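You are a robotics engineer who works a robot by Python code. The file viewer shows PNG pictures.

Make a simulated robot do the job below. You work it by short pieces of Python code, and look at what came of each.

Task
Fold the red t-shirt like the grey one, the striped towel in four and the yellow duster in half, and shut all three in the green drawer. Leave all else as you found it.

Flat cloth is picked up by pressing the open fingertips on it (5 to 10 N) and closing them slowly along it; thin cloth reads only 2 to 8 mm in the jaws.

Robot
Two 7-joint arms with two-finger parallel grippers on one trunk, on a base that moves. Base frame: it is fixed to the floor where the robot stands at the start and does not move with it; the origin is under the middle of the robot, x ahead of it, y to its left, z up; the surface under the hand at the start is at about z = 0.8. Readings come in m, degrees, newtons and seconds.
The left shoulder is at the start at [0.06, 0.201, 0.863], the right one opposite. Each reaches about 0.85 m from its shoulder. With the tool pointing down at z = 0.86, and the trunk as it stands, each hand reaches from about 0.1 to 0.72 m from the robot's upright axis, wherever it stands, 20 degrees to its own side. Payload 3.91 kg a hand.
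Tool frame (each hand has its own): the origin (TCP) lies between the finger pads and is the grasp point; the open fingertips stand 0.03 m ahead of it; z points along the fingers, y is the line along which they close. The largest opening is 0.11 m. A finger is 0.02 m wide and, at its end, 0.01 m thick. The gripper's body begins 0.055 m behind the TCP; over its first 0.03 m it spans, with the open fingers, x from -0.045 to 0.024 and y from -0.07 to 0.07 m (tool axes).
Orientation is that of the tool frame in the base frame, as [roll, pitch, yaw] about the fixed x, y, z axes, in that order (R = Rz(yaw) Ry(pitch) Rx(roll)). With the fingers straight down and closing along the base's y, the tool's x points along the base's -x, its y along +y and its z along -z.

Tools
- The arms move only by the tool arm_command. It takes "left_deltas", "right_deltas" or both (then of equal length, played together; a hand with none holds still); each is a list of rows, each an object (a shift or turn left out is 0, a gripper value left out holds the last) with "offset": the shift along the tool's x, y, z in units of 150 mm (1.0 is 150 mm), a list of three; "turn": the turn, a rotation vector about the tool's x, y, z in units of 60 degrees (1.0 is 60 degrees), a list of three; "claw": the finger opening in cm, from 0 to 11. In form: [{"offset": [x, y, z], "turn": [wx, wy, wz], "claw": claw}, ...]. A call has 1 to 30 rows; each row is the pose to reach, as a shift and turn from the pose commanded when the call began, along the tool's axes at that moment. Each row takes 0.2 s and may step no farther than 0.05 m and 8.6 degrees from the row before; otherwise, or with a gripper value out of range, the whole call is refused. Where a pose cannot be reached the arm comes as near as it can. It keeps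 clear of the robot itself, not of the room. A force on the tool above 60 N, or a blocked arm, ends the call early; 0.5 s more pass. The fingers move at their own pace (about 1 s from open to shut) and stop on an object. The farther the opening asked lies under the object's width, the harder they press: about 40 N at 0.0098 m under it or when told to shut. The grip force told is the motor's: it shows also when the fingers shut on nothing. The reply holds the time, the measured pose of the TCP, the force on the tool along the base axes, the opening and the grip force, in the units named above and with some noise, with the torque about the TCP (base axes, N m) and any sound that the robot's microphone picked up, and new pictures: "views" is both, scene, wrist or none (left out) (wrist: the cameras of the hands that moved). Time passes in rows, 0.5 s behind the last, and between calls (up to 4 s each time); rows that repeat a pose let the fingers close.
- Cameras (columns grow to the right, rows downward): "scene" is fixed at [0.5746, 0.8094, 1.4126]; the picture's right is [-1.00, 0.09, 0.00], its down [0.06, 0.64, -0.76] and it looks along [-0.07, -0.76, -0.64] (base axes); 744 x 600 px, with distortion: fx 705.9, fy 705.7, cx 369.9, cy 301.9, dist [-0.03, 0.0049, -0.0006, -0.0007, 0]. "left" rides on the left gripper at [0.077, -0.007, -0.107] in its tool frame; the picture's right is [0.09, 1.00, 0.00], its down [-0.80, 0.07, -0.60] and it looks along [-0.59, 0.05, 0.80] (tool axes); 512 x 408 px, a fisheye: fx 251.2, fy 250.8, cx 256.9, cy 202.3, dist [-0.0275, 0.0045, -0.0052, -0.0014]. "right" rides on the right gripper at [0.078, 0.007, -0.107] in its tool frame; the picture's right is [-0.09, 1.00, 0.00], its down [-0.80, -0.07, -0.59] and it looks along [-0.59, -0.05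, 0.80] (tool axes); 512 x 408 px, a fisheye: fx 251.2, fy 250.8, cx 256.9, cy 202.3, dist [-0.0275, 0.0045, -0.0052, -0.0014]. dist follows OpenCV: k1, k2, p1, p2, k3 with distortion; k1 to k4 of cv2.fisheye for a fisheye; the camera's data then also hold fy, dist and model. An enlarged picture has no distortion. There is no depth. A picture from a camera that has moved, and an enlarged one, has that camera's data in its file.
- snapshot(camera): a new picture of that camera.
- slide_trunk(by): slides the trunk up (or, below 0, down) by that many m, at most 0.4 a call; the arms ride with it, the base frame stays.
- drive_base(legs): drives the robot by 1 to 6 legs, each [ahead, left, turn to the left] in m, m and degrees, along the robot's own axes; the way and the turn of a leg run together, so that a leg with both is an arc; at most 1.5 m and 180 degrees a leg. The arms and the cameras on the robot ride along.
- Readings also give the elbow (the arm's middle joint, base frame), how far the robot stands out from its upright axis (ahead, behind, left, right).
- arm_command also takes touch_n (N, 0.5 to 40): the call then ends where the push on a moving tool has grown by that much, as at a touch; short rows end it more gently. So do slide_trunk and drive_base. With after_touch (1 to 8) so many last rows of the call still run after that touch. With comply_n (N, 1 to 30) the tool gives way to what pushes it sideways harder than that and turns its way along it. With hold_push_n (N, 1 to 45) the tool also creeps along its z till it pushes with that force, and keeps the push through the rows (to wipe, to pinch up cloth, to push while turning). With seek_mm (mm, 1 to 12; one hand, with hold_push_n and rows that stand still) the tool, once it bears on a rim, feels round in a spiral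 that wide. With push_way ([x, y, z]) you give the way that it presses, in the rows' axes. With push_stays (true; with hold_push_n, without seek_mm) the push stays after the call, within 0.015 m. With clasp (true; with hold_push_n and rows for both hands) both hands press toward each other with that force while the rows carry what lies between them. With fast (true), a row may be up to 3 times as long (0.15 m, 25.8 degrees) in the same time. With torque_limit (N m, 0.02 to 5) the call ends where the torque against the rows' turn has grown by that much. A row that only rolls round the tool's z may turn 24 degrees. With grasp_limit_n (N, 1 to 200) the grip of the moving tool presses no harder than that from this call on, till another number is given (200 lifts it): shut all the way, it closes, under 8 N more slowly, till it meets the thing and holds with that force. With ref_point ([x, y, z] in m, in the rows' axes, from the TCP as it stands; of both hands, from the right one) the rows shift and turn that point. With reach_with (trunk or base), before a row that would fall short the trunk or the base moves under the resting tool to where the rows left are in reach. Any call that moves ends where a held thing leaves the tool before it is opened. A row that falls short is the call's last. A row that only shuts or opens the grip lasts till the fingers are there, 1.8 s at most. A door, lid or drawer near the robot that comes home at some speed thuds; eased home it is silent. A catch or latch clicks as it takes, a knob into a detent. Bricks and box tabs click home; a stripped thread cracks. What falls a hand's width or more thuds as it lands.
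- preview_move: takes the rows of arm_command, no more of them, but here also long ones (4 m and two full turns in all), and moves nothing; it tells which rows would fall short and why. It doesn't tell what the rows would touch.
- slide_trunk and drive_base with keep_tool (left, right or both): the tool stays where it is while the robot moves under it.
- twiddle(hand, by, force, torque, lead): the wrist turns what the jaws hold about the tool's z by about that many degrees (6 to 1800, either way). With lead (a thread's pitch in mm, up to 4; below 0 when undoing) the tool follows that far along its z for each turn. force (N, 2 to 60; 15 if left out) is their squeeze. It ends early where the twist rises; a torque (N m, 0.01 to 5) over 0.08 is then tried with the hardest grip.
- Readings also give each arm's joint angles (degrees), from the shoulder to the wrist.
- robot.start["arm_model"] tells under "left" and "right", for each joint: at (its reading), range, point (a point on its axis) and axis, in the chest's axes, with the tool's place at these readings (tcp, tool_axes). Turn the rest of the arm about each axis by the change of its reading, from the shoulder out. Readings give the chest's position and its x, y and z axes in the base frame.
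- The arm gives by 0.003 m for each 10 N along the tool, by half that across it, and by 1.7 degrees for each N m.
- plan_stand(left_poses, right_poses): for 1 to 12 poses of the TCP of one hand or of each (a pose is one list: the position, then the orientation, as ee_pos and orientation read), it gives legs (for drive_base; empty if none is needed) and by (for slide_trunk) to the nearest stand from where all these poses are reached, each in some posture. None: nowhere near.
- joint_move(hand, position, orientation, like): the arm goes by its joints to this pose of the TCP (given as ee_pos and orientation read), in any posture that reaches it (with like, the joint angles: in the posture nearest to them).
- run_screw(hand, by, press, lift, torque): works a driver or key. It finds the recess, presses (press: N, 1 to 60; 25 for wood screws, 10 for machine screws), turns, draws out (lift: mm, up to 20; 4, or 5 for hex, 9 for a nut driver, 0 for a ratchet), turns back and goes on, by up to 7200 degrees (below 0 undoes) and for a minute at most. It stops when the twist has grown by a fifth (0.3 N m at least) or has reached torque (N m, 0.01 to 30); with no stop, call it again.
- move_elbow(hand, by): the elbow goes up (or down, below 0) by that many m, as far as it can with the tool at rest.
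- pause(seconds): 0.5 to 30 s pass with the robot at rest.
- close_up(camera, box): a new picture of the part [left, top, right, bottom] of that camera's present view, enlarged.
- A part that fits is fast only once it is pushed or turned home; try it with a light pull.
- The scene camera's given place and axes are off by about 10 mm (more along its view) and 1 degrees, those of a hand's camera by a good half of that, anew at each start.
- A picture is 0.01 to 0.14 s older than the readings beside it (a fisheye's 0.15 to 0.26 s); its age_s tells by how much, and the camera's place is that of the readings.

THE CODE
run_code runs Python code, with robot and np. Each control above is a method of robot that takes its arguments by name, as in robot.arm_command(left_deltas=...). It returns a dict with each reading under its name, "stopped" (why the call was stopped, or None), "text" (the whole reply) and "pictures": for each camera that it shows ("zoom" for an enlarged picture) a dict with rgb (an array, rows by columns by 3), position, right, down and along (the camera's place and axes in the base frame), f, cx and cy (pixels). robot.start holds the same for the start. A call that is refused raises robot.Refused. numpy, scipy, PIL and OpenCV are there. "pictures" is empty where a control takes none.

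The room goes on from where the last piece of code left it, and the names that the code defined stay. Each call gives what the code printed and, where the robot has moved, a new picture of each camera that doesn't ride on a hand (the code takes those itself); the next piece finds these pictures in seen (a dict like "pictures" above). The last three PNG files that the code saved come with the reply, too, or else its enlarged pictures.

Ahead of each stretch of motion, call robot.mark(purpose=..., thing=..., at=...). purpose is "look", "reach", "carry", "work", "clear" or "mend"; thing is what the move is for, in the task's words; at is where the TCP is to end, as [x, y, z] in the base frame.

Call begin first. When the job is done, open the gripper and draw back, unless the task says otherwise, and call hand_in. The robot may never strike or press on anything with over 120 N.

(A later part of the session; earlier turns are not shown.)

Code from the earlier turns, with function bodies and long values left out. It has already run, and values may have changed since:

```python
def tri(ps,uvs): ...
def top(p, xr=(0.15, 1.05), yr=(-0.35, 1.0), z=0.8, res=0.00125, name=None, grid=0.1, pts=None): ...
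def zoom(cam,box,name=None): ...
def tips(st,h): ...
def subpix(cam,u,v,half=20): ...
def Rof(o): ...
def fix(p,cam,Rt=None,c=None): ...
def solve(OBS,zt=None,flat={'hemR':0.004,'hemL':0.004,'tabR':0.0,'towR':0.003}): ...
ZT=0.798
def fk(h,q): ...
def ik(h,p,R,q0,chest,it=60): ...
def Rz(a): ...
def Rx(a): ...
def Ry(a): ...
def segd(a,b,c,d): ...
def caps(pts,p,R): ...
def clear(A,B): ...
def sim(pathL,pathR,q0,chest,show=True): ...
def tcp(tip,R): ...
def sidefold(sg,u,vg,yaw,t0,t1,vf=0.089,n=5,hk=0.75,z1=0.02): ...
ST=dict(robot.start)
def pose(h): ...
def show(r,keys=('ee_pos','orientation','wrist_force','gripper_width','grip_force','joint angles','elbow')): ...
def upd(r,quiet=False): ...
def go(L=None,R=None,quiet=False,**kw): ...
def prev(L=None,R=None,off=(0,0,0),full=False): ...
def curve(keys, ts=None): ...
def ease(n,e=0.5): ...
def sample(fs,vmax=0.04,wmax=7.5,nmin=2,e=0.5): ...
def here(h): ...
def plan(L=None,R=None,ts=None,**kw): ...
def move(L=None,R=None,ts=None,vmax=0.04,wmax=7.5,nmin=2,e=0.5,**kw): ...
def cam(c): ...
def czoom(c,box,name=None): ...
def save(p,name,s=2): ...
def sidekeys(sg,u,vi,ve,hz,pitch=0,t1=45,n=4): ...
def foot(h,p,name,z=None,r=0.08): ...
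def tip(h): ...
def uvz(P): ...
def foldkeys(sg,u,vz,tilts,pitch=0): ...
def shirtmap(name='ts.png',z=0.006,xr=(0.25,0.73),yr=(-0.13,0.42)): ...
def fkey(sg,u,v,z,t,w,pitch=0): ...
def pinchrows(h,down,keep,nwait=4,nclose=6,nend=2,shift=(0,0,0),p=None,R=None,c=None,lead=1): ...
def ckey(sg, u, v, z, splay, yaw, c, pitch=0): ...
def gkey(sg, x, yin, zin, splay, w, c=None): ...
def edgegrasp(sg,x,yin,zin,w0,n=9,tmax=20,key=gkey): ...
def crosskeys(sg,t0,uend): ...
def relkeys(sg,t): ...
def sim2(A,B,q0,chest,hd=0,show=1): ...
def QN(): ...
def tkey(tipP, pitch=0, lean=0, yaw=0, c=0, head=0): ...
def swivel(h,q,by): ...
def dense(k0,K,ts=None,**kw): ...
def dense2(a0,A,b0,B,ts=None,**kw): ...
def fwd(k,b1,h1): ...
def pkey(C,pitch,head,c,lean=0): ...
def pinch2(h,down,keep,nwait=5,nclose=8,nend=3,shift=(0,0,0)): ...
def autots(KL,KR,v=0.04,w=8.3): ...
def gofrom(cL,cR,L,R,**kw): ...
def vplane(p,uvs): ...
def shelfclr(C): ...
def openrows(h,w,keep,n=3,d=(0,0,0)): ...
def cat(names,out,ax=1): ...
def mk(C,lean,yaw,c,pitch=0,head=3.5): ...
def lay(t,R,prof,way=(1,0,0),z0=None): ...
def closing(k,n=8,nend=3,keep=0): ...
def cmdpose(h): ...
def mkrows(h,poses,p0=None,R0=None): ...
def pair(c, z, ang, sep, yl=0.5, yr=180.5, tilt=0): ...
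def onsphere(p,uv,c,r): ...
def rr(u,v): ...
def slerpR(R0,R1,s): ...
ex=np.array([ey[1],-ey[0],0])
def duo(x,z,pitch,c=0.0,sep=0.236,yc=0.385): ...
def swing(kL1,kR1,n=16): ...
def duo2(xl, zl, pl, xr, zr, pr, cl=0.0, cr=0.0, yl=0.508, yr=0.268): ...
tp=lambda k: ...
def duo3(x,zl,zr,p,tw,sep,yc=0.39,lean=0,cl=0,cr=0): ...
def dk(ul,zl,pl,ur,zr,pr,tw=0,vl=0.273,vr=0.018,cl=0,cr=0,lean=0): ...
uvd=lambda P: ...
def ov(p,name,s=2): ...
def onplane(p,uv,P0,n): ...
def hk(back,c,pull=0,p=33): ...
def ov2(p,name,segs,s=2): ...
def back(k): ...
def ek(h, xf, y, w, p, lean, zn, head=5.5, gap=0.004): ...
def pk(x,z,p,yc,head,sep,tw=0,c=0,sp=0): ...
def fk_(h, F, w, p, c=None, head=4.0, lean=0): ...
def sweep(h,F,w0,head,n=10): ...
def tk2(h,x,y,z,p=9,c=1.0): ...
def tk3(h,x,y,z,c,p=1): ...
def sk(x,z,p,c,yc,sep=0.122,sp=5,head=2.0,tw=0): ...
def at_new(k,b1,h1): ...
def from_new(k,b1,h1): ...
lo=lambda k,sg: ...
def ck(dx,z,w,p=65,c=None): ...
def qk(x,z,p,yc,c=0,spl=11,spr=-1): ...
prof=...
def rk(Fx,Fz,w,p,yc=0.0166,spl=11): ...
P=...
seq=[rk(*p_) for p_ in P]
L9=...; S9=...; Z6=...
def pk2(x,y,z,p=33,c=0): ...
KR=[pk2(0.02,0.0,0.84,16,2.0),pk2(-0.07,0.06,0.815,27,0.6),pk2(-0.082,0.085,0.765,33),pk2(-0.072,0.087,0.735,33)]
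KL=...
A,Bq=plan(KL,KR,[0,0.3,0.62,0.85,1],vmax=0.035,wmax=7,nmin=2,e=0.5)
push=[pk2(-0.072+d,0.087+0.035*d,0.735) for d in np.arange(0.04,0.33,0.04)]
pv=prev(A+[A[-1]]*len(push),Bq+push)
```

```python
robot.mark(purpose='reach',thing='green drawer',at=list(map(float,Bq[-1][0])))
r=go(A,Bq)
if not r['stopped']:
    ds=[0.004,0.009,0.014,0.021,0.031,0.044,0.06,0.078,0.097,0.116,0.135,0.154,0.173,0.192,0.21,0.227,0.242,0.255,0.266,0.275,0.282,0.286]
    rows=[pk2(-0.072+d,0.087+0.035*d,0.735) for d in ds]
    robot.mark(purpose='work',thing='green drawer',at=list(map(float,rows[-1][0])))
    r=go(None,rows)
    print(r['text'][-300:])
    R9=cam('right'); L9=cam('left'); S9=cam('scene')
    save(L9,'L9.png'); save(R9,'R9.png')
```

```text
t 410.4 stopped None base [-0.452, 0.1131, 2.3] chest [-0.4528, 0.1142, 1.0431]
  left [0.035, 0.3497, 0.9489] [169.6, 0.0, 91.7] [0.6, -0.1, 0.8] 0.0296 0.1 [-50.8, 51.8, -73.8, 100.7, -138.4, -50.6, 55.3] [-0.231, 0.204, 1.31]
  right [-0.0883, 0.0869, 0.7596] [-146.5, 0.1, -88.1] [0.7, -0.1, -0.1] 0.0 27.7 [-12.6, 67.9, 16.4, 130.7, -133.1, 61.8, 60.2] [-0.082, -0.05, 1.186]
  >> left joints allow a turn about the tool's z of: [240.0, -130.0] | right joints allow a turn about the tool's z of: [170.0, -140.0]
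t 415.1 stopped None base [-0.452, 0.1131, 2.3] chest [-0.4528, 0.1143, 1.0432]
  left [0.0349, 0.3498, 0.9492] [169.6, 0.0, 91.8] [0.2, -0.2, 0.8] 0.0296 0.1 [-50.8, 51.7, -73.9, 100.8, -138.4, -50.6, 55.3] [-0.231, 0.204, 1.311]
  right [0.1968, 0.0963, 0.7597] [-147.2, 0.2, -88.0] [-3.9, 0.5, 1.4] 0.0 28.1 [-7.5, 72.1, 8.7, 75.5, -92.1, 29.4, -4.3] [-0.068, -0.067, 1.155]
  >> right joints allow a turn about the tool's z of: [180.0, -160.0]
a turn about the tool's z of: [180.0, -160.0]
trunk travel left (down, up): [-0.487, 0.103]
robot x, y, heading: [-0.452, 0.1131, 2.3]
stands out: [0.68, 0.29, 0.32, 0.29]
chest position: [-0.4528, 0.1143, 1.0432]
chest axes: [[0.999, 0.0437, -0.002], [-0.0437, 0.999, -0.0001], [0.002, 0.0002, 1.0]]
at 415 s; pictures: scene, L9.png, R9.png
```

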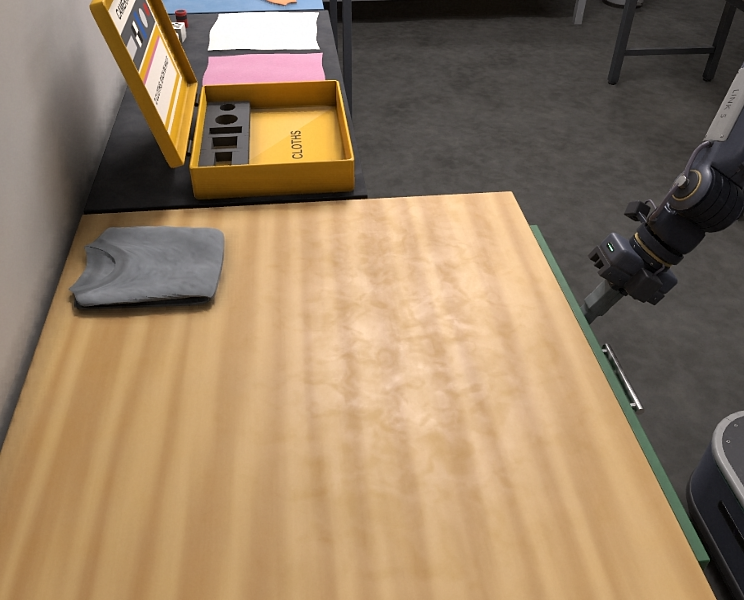

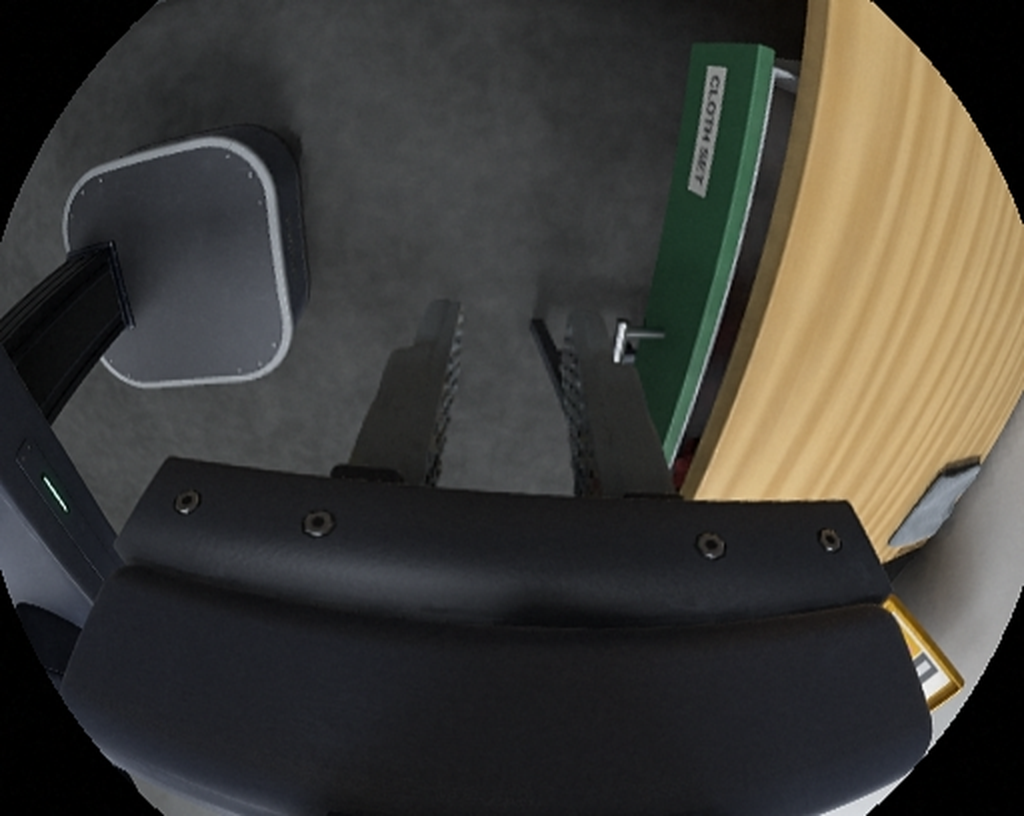

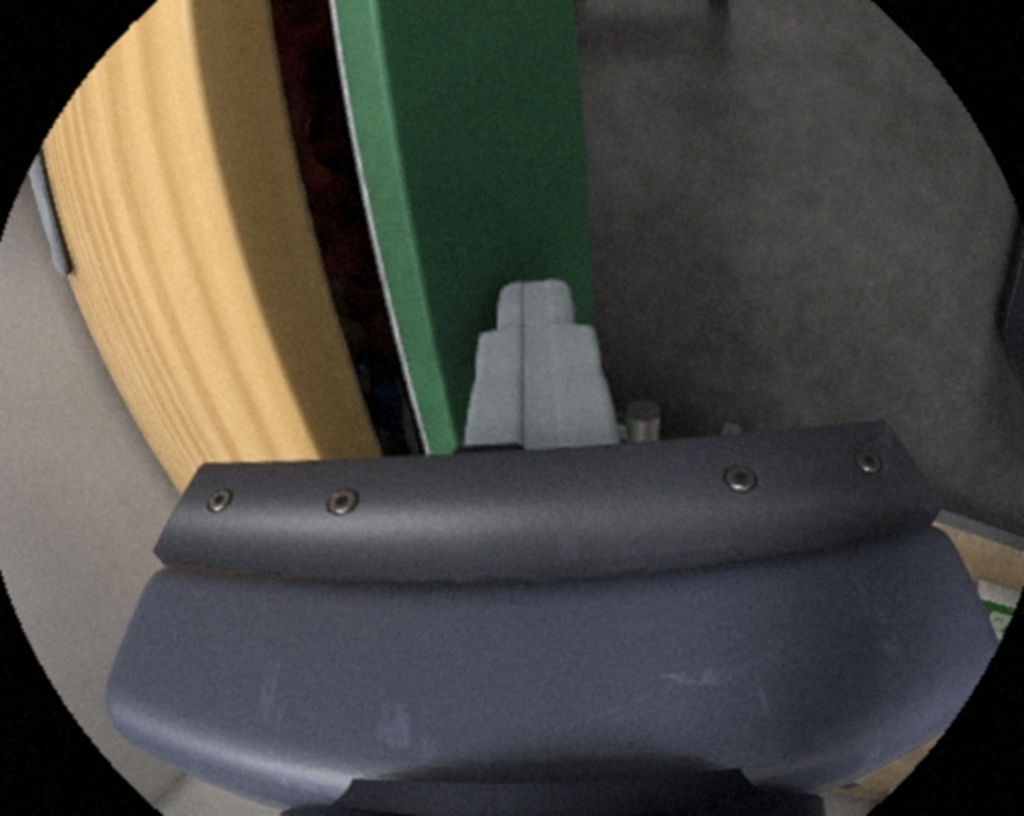

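```python
ds=0.286+np.arange(0.004,0.0441,0.004)
rows=[pk2(-0.072+d,0.087+0.035*d,0.735) for d in ds]
robot.mark(purpose='work',thing='green drawer',at=list(map(float,pk2(0.246,0.098,0.735)[0])))
r=go(None,rows,touch_n=12)
print(r['text'][:100],r['text'][-400:]); print(tip('right'))
R9=cam('right'); L9=cam('left'); save(L9,'L9.png'); save(R9,'R9.png')
```

```text
t 417.7 stopped stopped in row 10 (right hand): the force on the tool changed by as much as was asked; the commanded pose now lies on the row's line, as far along as the tool got base [-0.4519, 0.1131, 2.3] chest [-0.4526, 0.1142, 1.0431]
  left [0.0351, 0.3497, 0.949] [169.6, 0.0, 91.8] [0.2, -0.4, 0.9] 0.0296 0.0 [-50.8, 51.7, -73.9, 100.8, -138.4, -50.6, 55.3] [-0.231, 0.204, 1.311]
  right [0.2279, 0.097, 0.7603] [-147.4, 0.0, -88.0] [-3.8, -0.1, -0.1] 0.0 27.5 [-5.7, 75.4, 11.5, 66.7, -84.7, 31.2, -16.2] [-0.061, -0.069, 1.135]
  >> right joints allow a turn about the tool's z of: [280.0, -150.0] | heard: click | stopped in row 10 (right hand): the force on the tool changed by as much as was asked; the commanded pose now lies on the row's line, as far along as the tool got
time_s: 417.7
left_ee_pos: [0.0351, 0.3497, 0.949]
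left_orientation: [169.6, 0.0, 91.8]
left_wrist_f  [-0.487, 0.103]
robot x, y, heading: [-0.4519, 0.1131, 2.3]
stands out: [0.71, 0.29, 0.32, 0.29]
chest position: [-0.4526, 0.1142, 1.0431]
chest axes: [[0.999, 0.0437, -0.0021], [-0.0437, 0.999, 0.0], [0.0021, 0.0001, 1.0]]
heard: click
stopped in row 10 (right hand): the force on the tool changed by as much as was asked; the commanded pose now lies on the row's line, as far along as the tool got
[0.24405328 0.09756408 0.73502643]
at 418 s; pictures: scene, L9.png, R9.png
```

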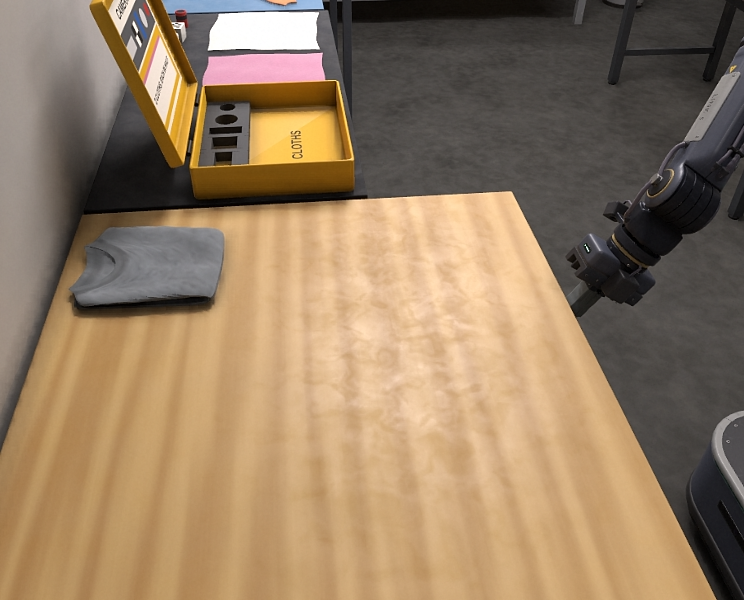

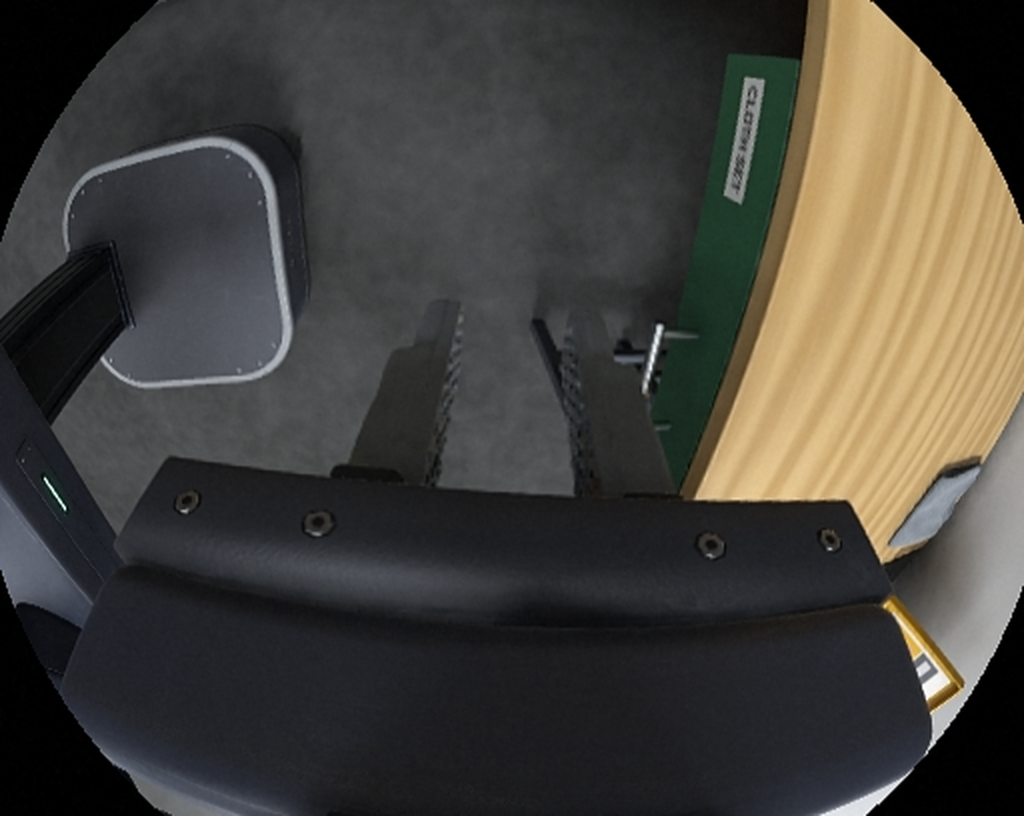

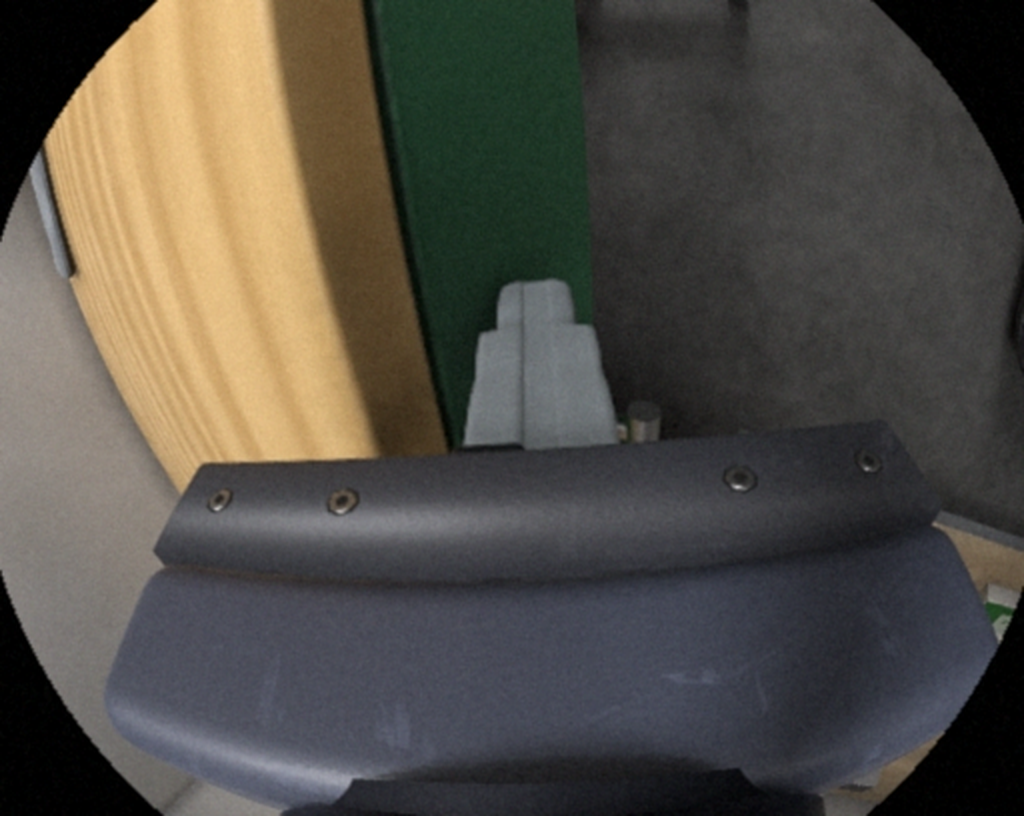

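```python
import inspect
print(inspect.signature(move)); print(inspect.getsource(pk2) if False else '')
K=[pk2(0.20,0.09,0.765,33,0), pk2(0.12,0.03,0.86,22,4), pk2(0.06,-0.05,0.92,12,7)]
print(K)
print(here('right'), here('left'))
```

```text
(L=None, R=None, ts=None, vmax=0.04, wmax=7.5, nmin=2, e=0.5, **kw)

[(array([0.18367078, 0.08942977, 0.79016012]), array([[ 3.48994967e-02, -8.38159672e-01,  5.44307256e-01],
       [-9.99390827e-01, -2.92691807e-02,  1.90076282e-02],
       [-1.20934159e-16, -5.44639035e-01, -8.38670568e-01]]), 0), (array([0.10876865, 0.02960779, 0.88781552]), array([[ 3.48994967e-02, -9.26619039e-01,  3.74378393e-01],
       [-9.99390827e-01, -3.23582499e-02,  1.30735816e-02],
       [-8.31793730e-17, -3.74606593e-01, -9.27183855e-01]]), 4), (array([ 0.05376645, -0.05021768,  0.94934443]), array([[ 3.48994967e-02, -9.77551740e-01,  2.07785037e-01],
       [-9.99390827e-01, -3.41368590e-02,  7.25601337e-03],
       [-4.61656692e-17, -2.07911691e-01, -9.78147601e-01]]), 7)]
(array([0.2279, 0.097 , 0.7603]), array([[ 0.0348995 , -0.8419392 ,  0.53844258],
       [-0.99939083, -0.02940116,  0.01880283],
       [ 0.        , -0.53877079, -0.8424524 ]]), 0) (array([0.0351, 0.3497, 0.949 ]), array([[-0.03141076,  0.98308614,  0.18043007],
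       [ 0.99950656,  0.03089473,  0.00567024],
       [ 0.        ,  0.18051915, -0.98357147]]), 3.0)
at 418 s; pictures: none, as the robot has not moved
```

```python
robot.mark(purpose='clear',thing='green drawer',at=[0.054,-0.05,0.949])
r=move(None,K)
try:
    print(r['text'][:1500])
except Exception as e: print(r)
from PIL import Image
for c in ['left','right']:
    p=robot.snapshot(camera=c)['pictures'][c]
    Image.fromarray(p['rgb']).resize((1024,816),Image.LANCZOS).save(f'final_{c}.png')
```

```text
t 421.3 stopped None base [-0.452, 0.1131, 2.3] chest [-0.4527, 0.1137, 1.0433]
  left [0.0351, 0.3493, 0.9491] [169.6, -0.1, 91.8] [0.4, -0.4, 0.9] 0.0296 0.1 [-50.8, 51.8, -73.8, 100.7, -138.4, -50.6, 55.3] [-0.231, 0.204, 1.311]
  right [0.0519, -0.0501, 0.9483] [-167.4, 0.0, -88.2] [0.4, -0.1, 0.0] 0.0695 0.0 [14.1, 30.9, 28.5, 102.7, -49.1, 50.8, -49.1] [-0.212, -0.216, 1.302]
  >> right joints allow a turn about the tool's z of: [290.0, -130.0]
time_s: 421.3
left_ee_pos: [0.0351, 0.3493, 0.9491]
left_orientation: [169.6, -0.1, 91.8]
left_wrist_force: [0.4, -0.4, 0.9]
left_wrist_torque: [0.05, 0.1, 0.01]
left_gripper_width: 0.0296
left_grip_force: 0.1
left_joint angles: [-50.8, 51.8, -73.8, 100.7, -138.4, -50.6, 55.3]
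left_elbow: [-0.231, 0.204, 1.311]
right_ee_pos: [0.0519, -0.0501, 0.9483]
right_orientation: [-167.4, 0.0, -88.2]
right_wrist_force: [0.4, -0.1, 0.0]
right_wrist_torque: [0.01, 0.06, 0.02]
right_gripper_width: 0.0695
right_grip_force: 0.0
right_joint angles: [14.1, 30.9, 28.5, 102.7, -49.1, 50.8, -49.1]
right_elbow: [-0.212, -0.216, 1.302]
right joints allow a turn about the tool's z of: [290.0, -130.0]
trunk travel left (down, up): [-0.487, 0.103]
robot x, y, heading: [-0.452, 0.1131, 2.3]
stands out: [0.55, 0.29, 0.32, 0.42]
chest position: [-0.4527, 0.1137, 1.0433]
chest axes: [[0.999, 0.0437, -0.0021], [-0.0437, 0.999, 0.0005], [0.0021, -0.0004, 1.0]]
at 421 s; pictures: scene, final_left.png, final_right.png
```

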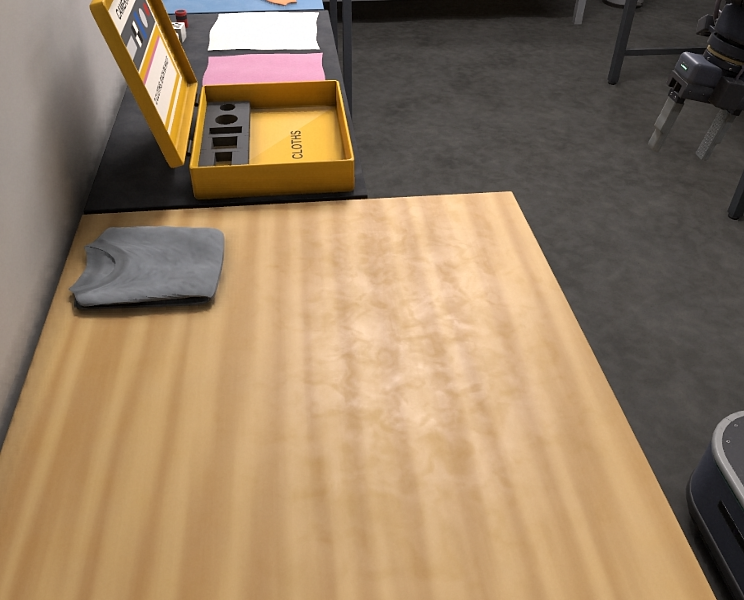

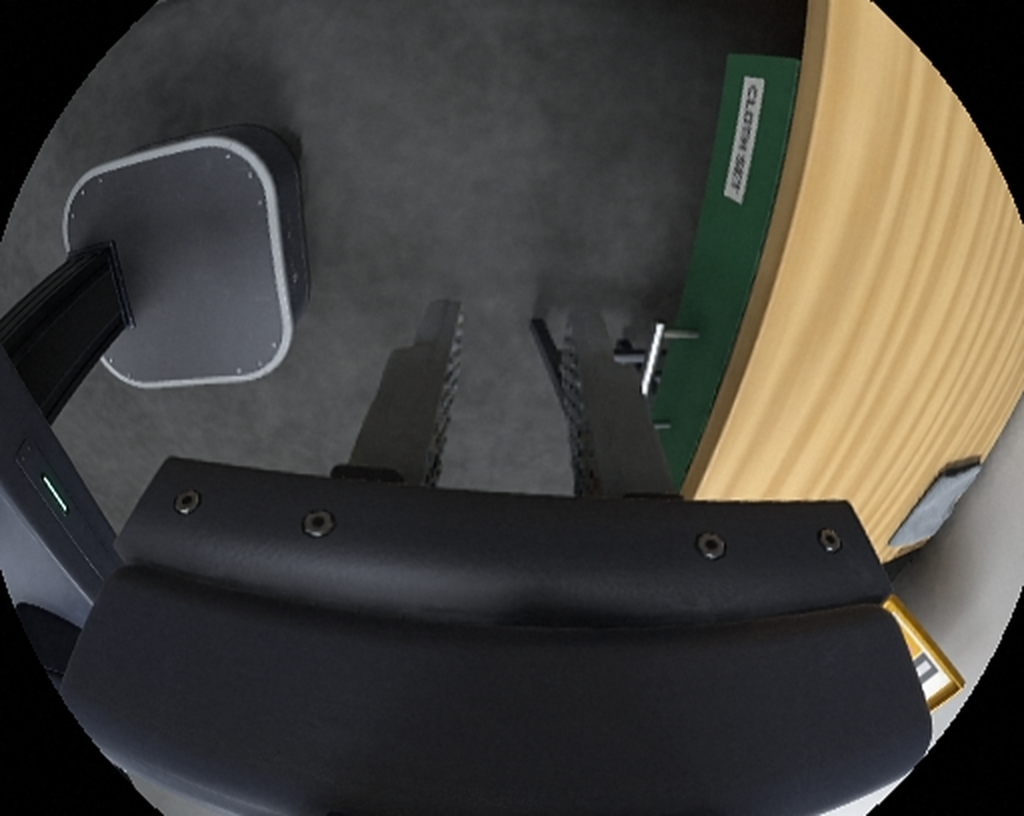

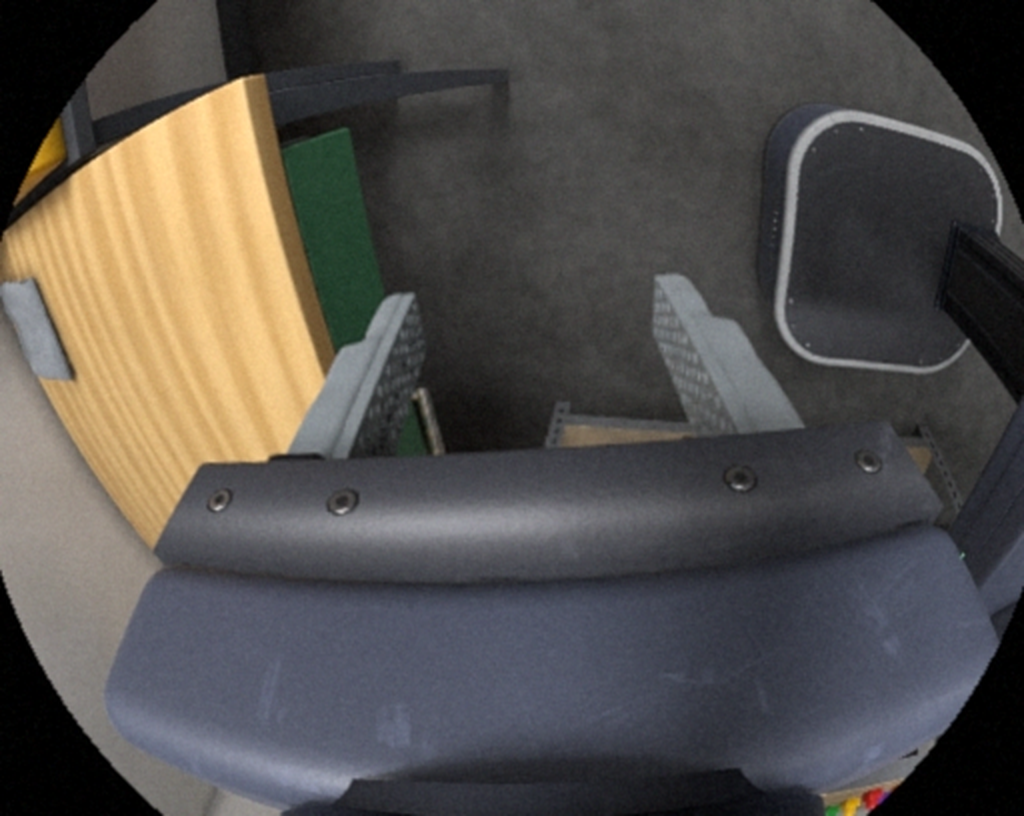

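Request:
hand_in()

```text
Handed in.
```

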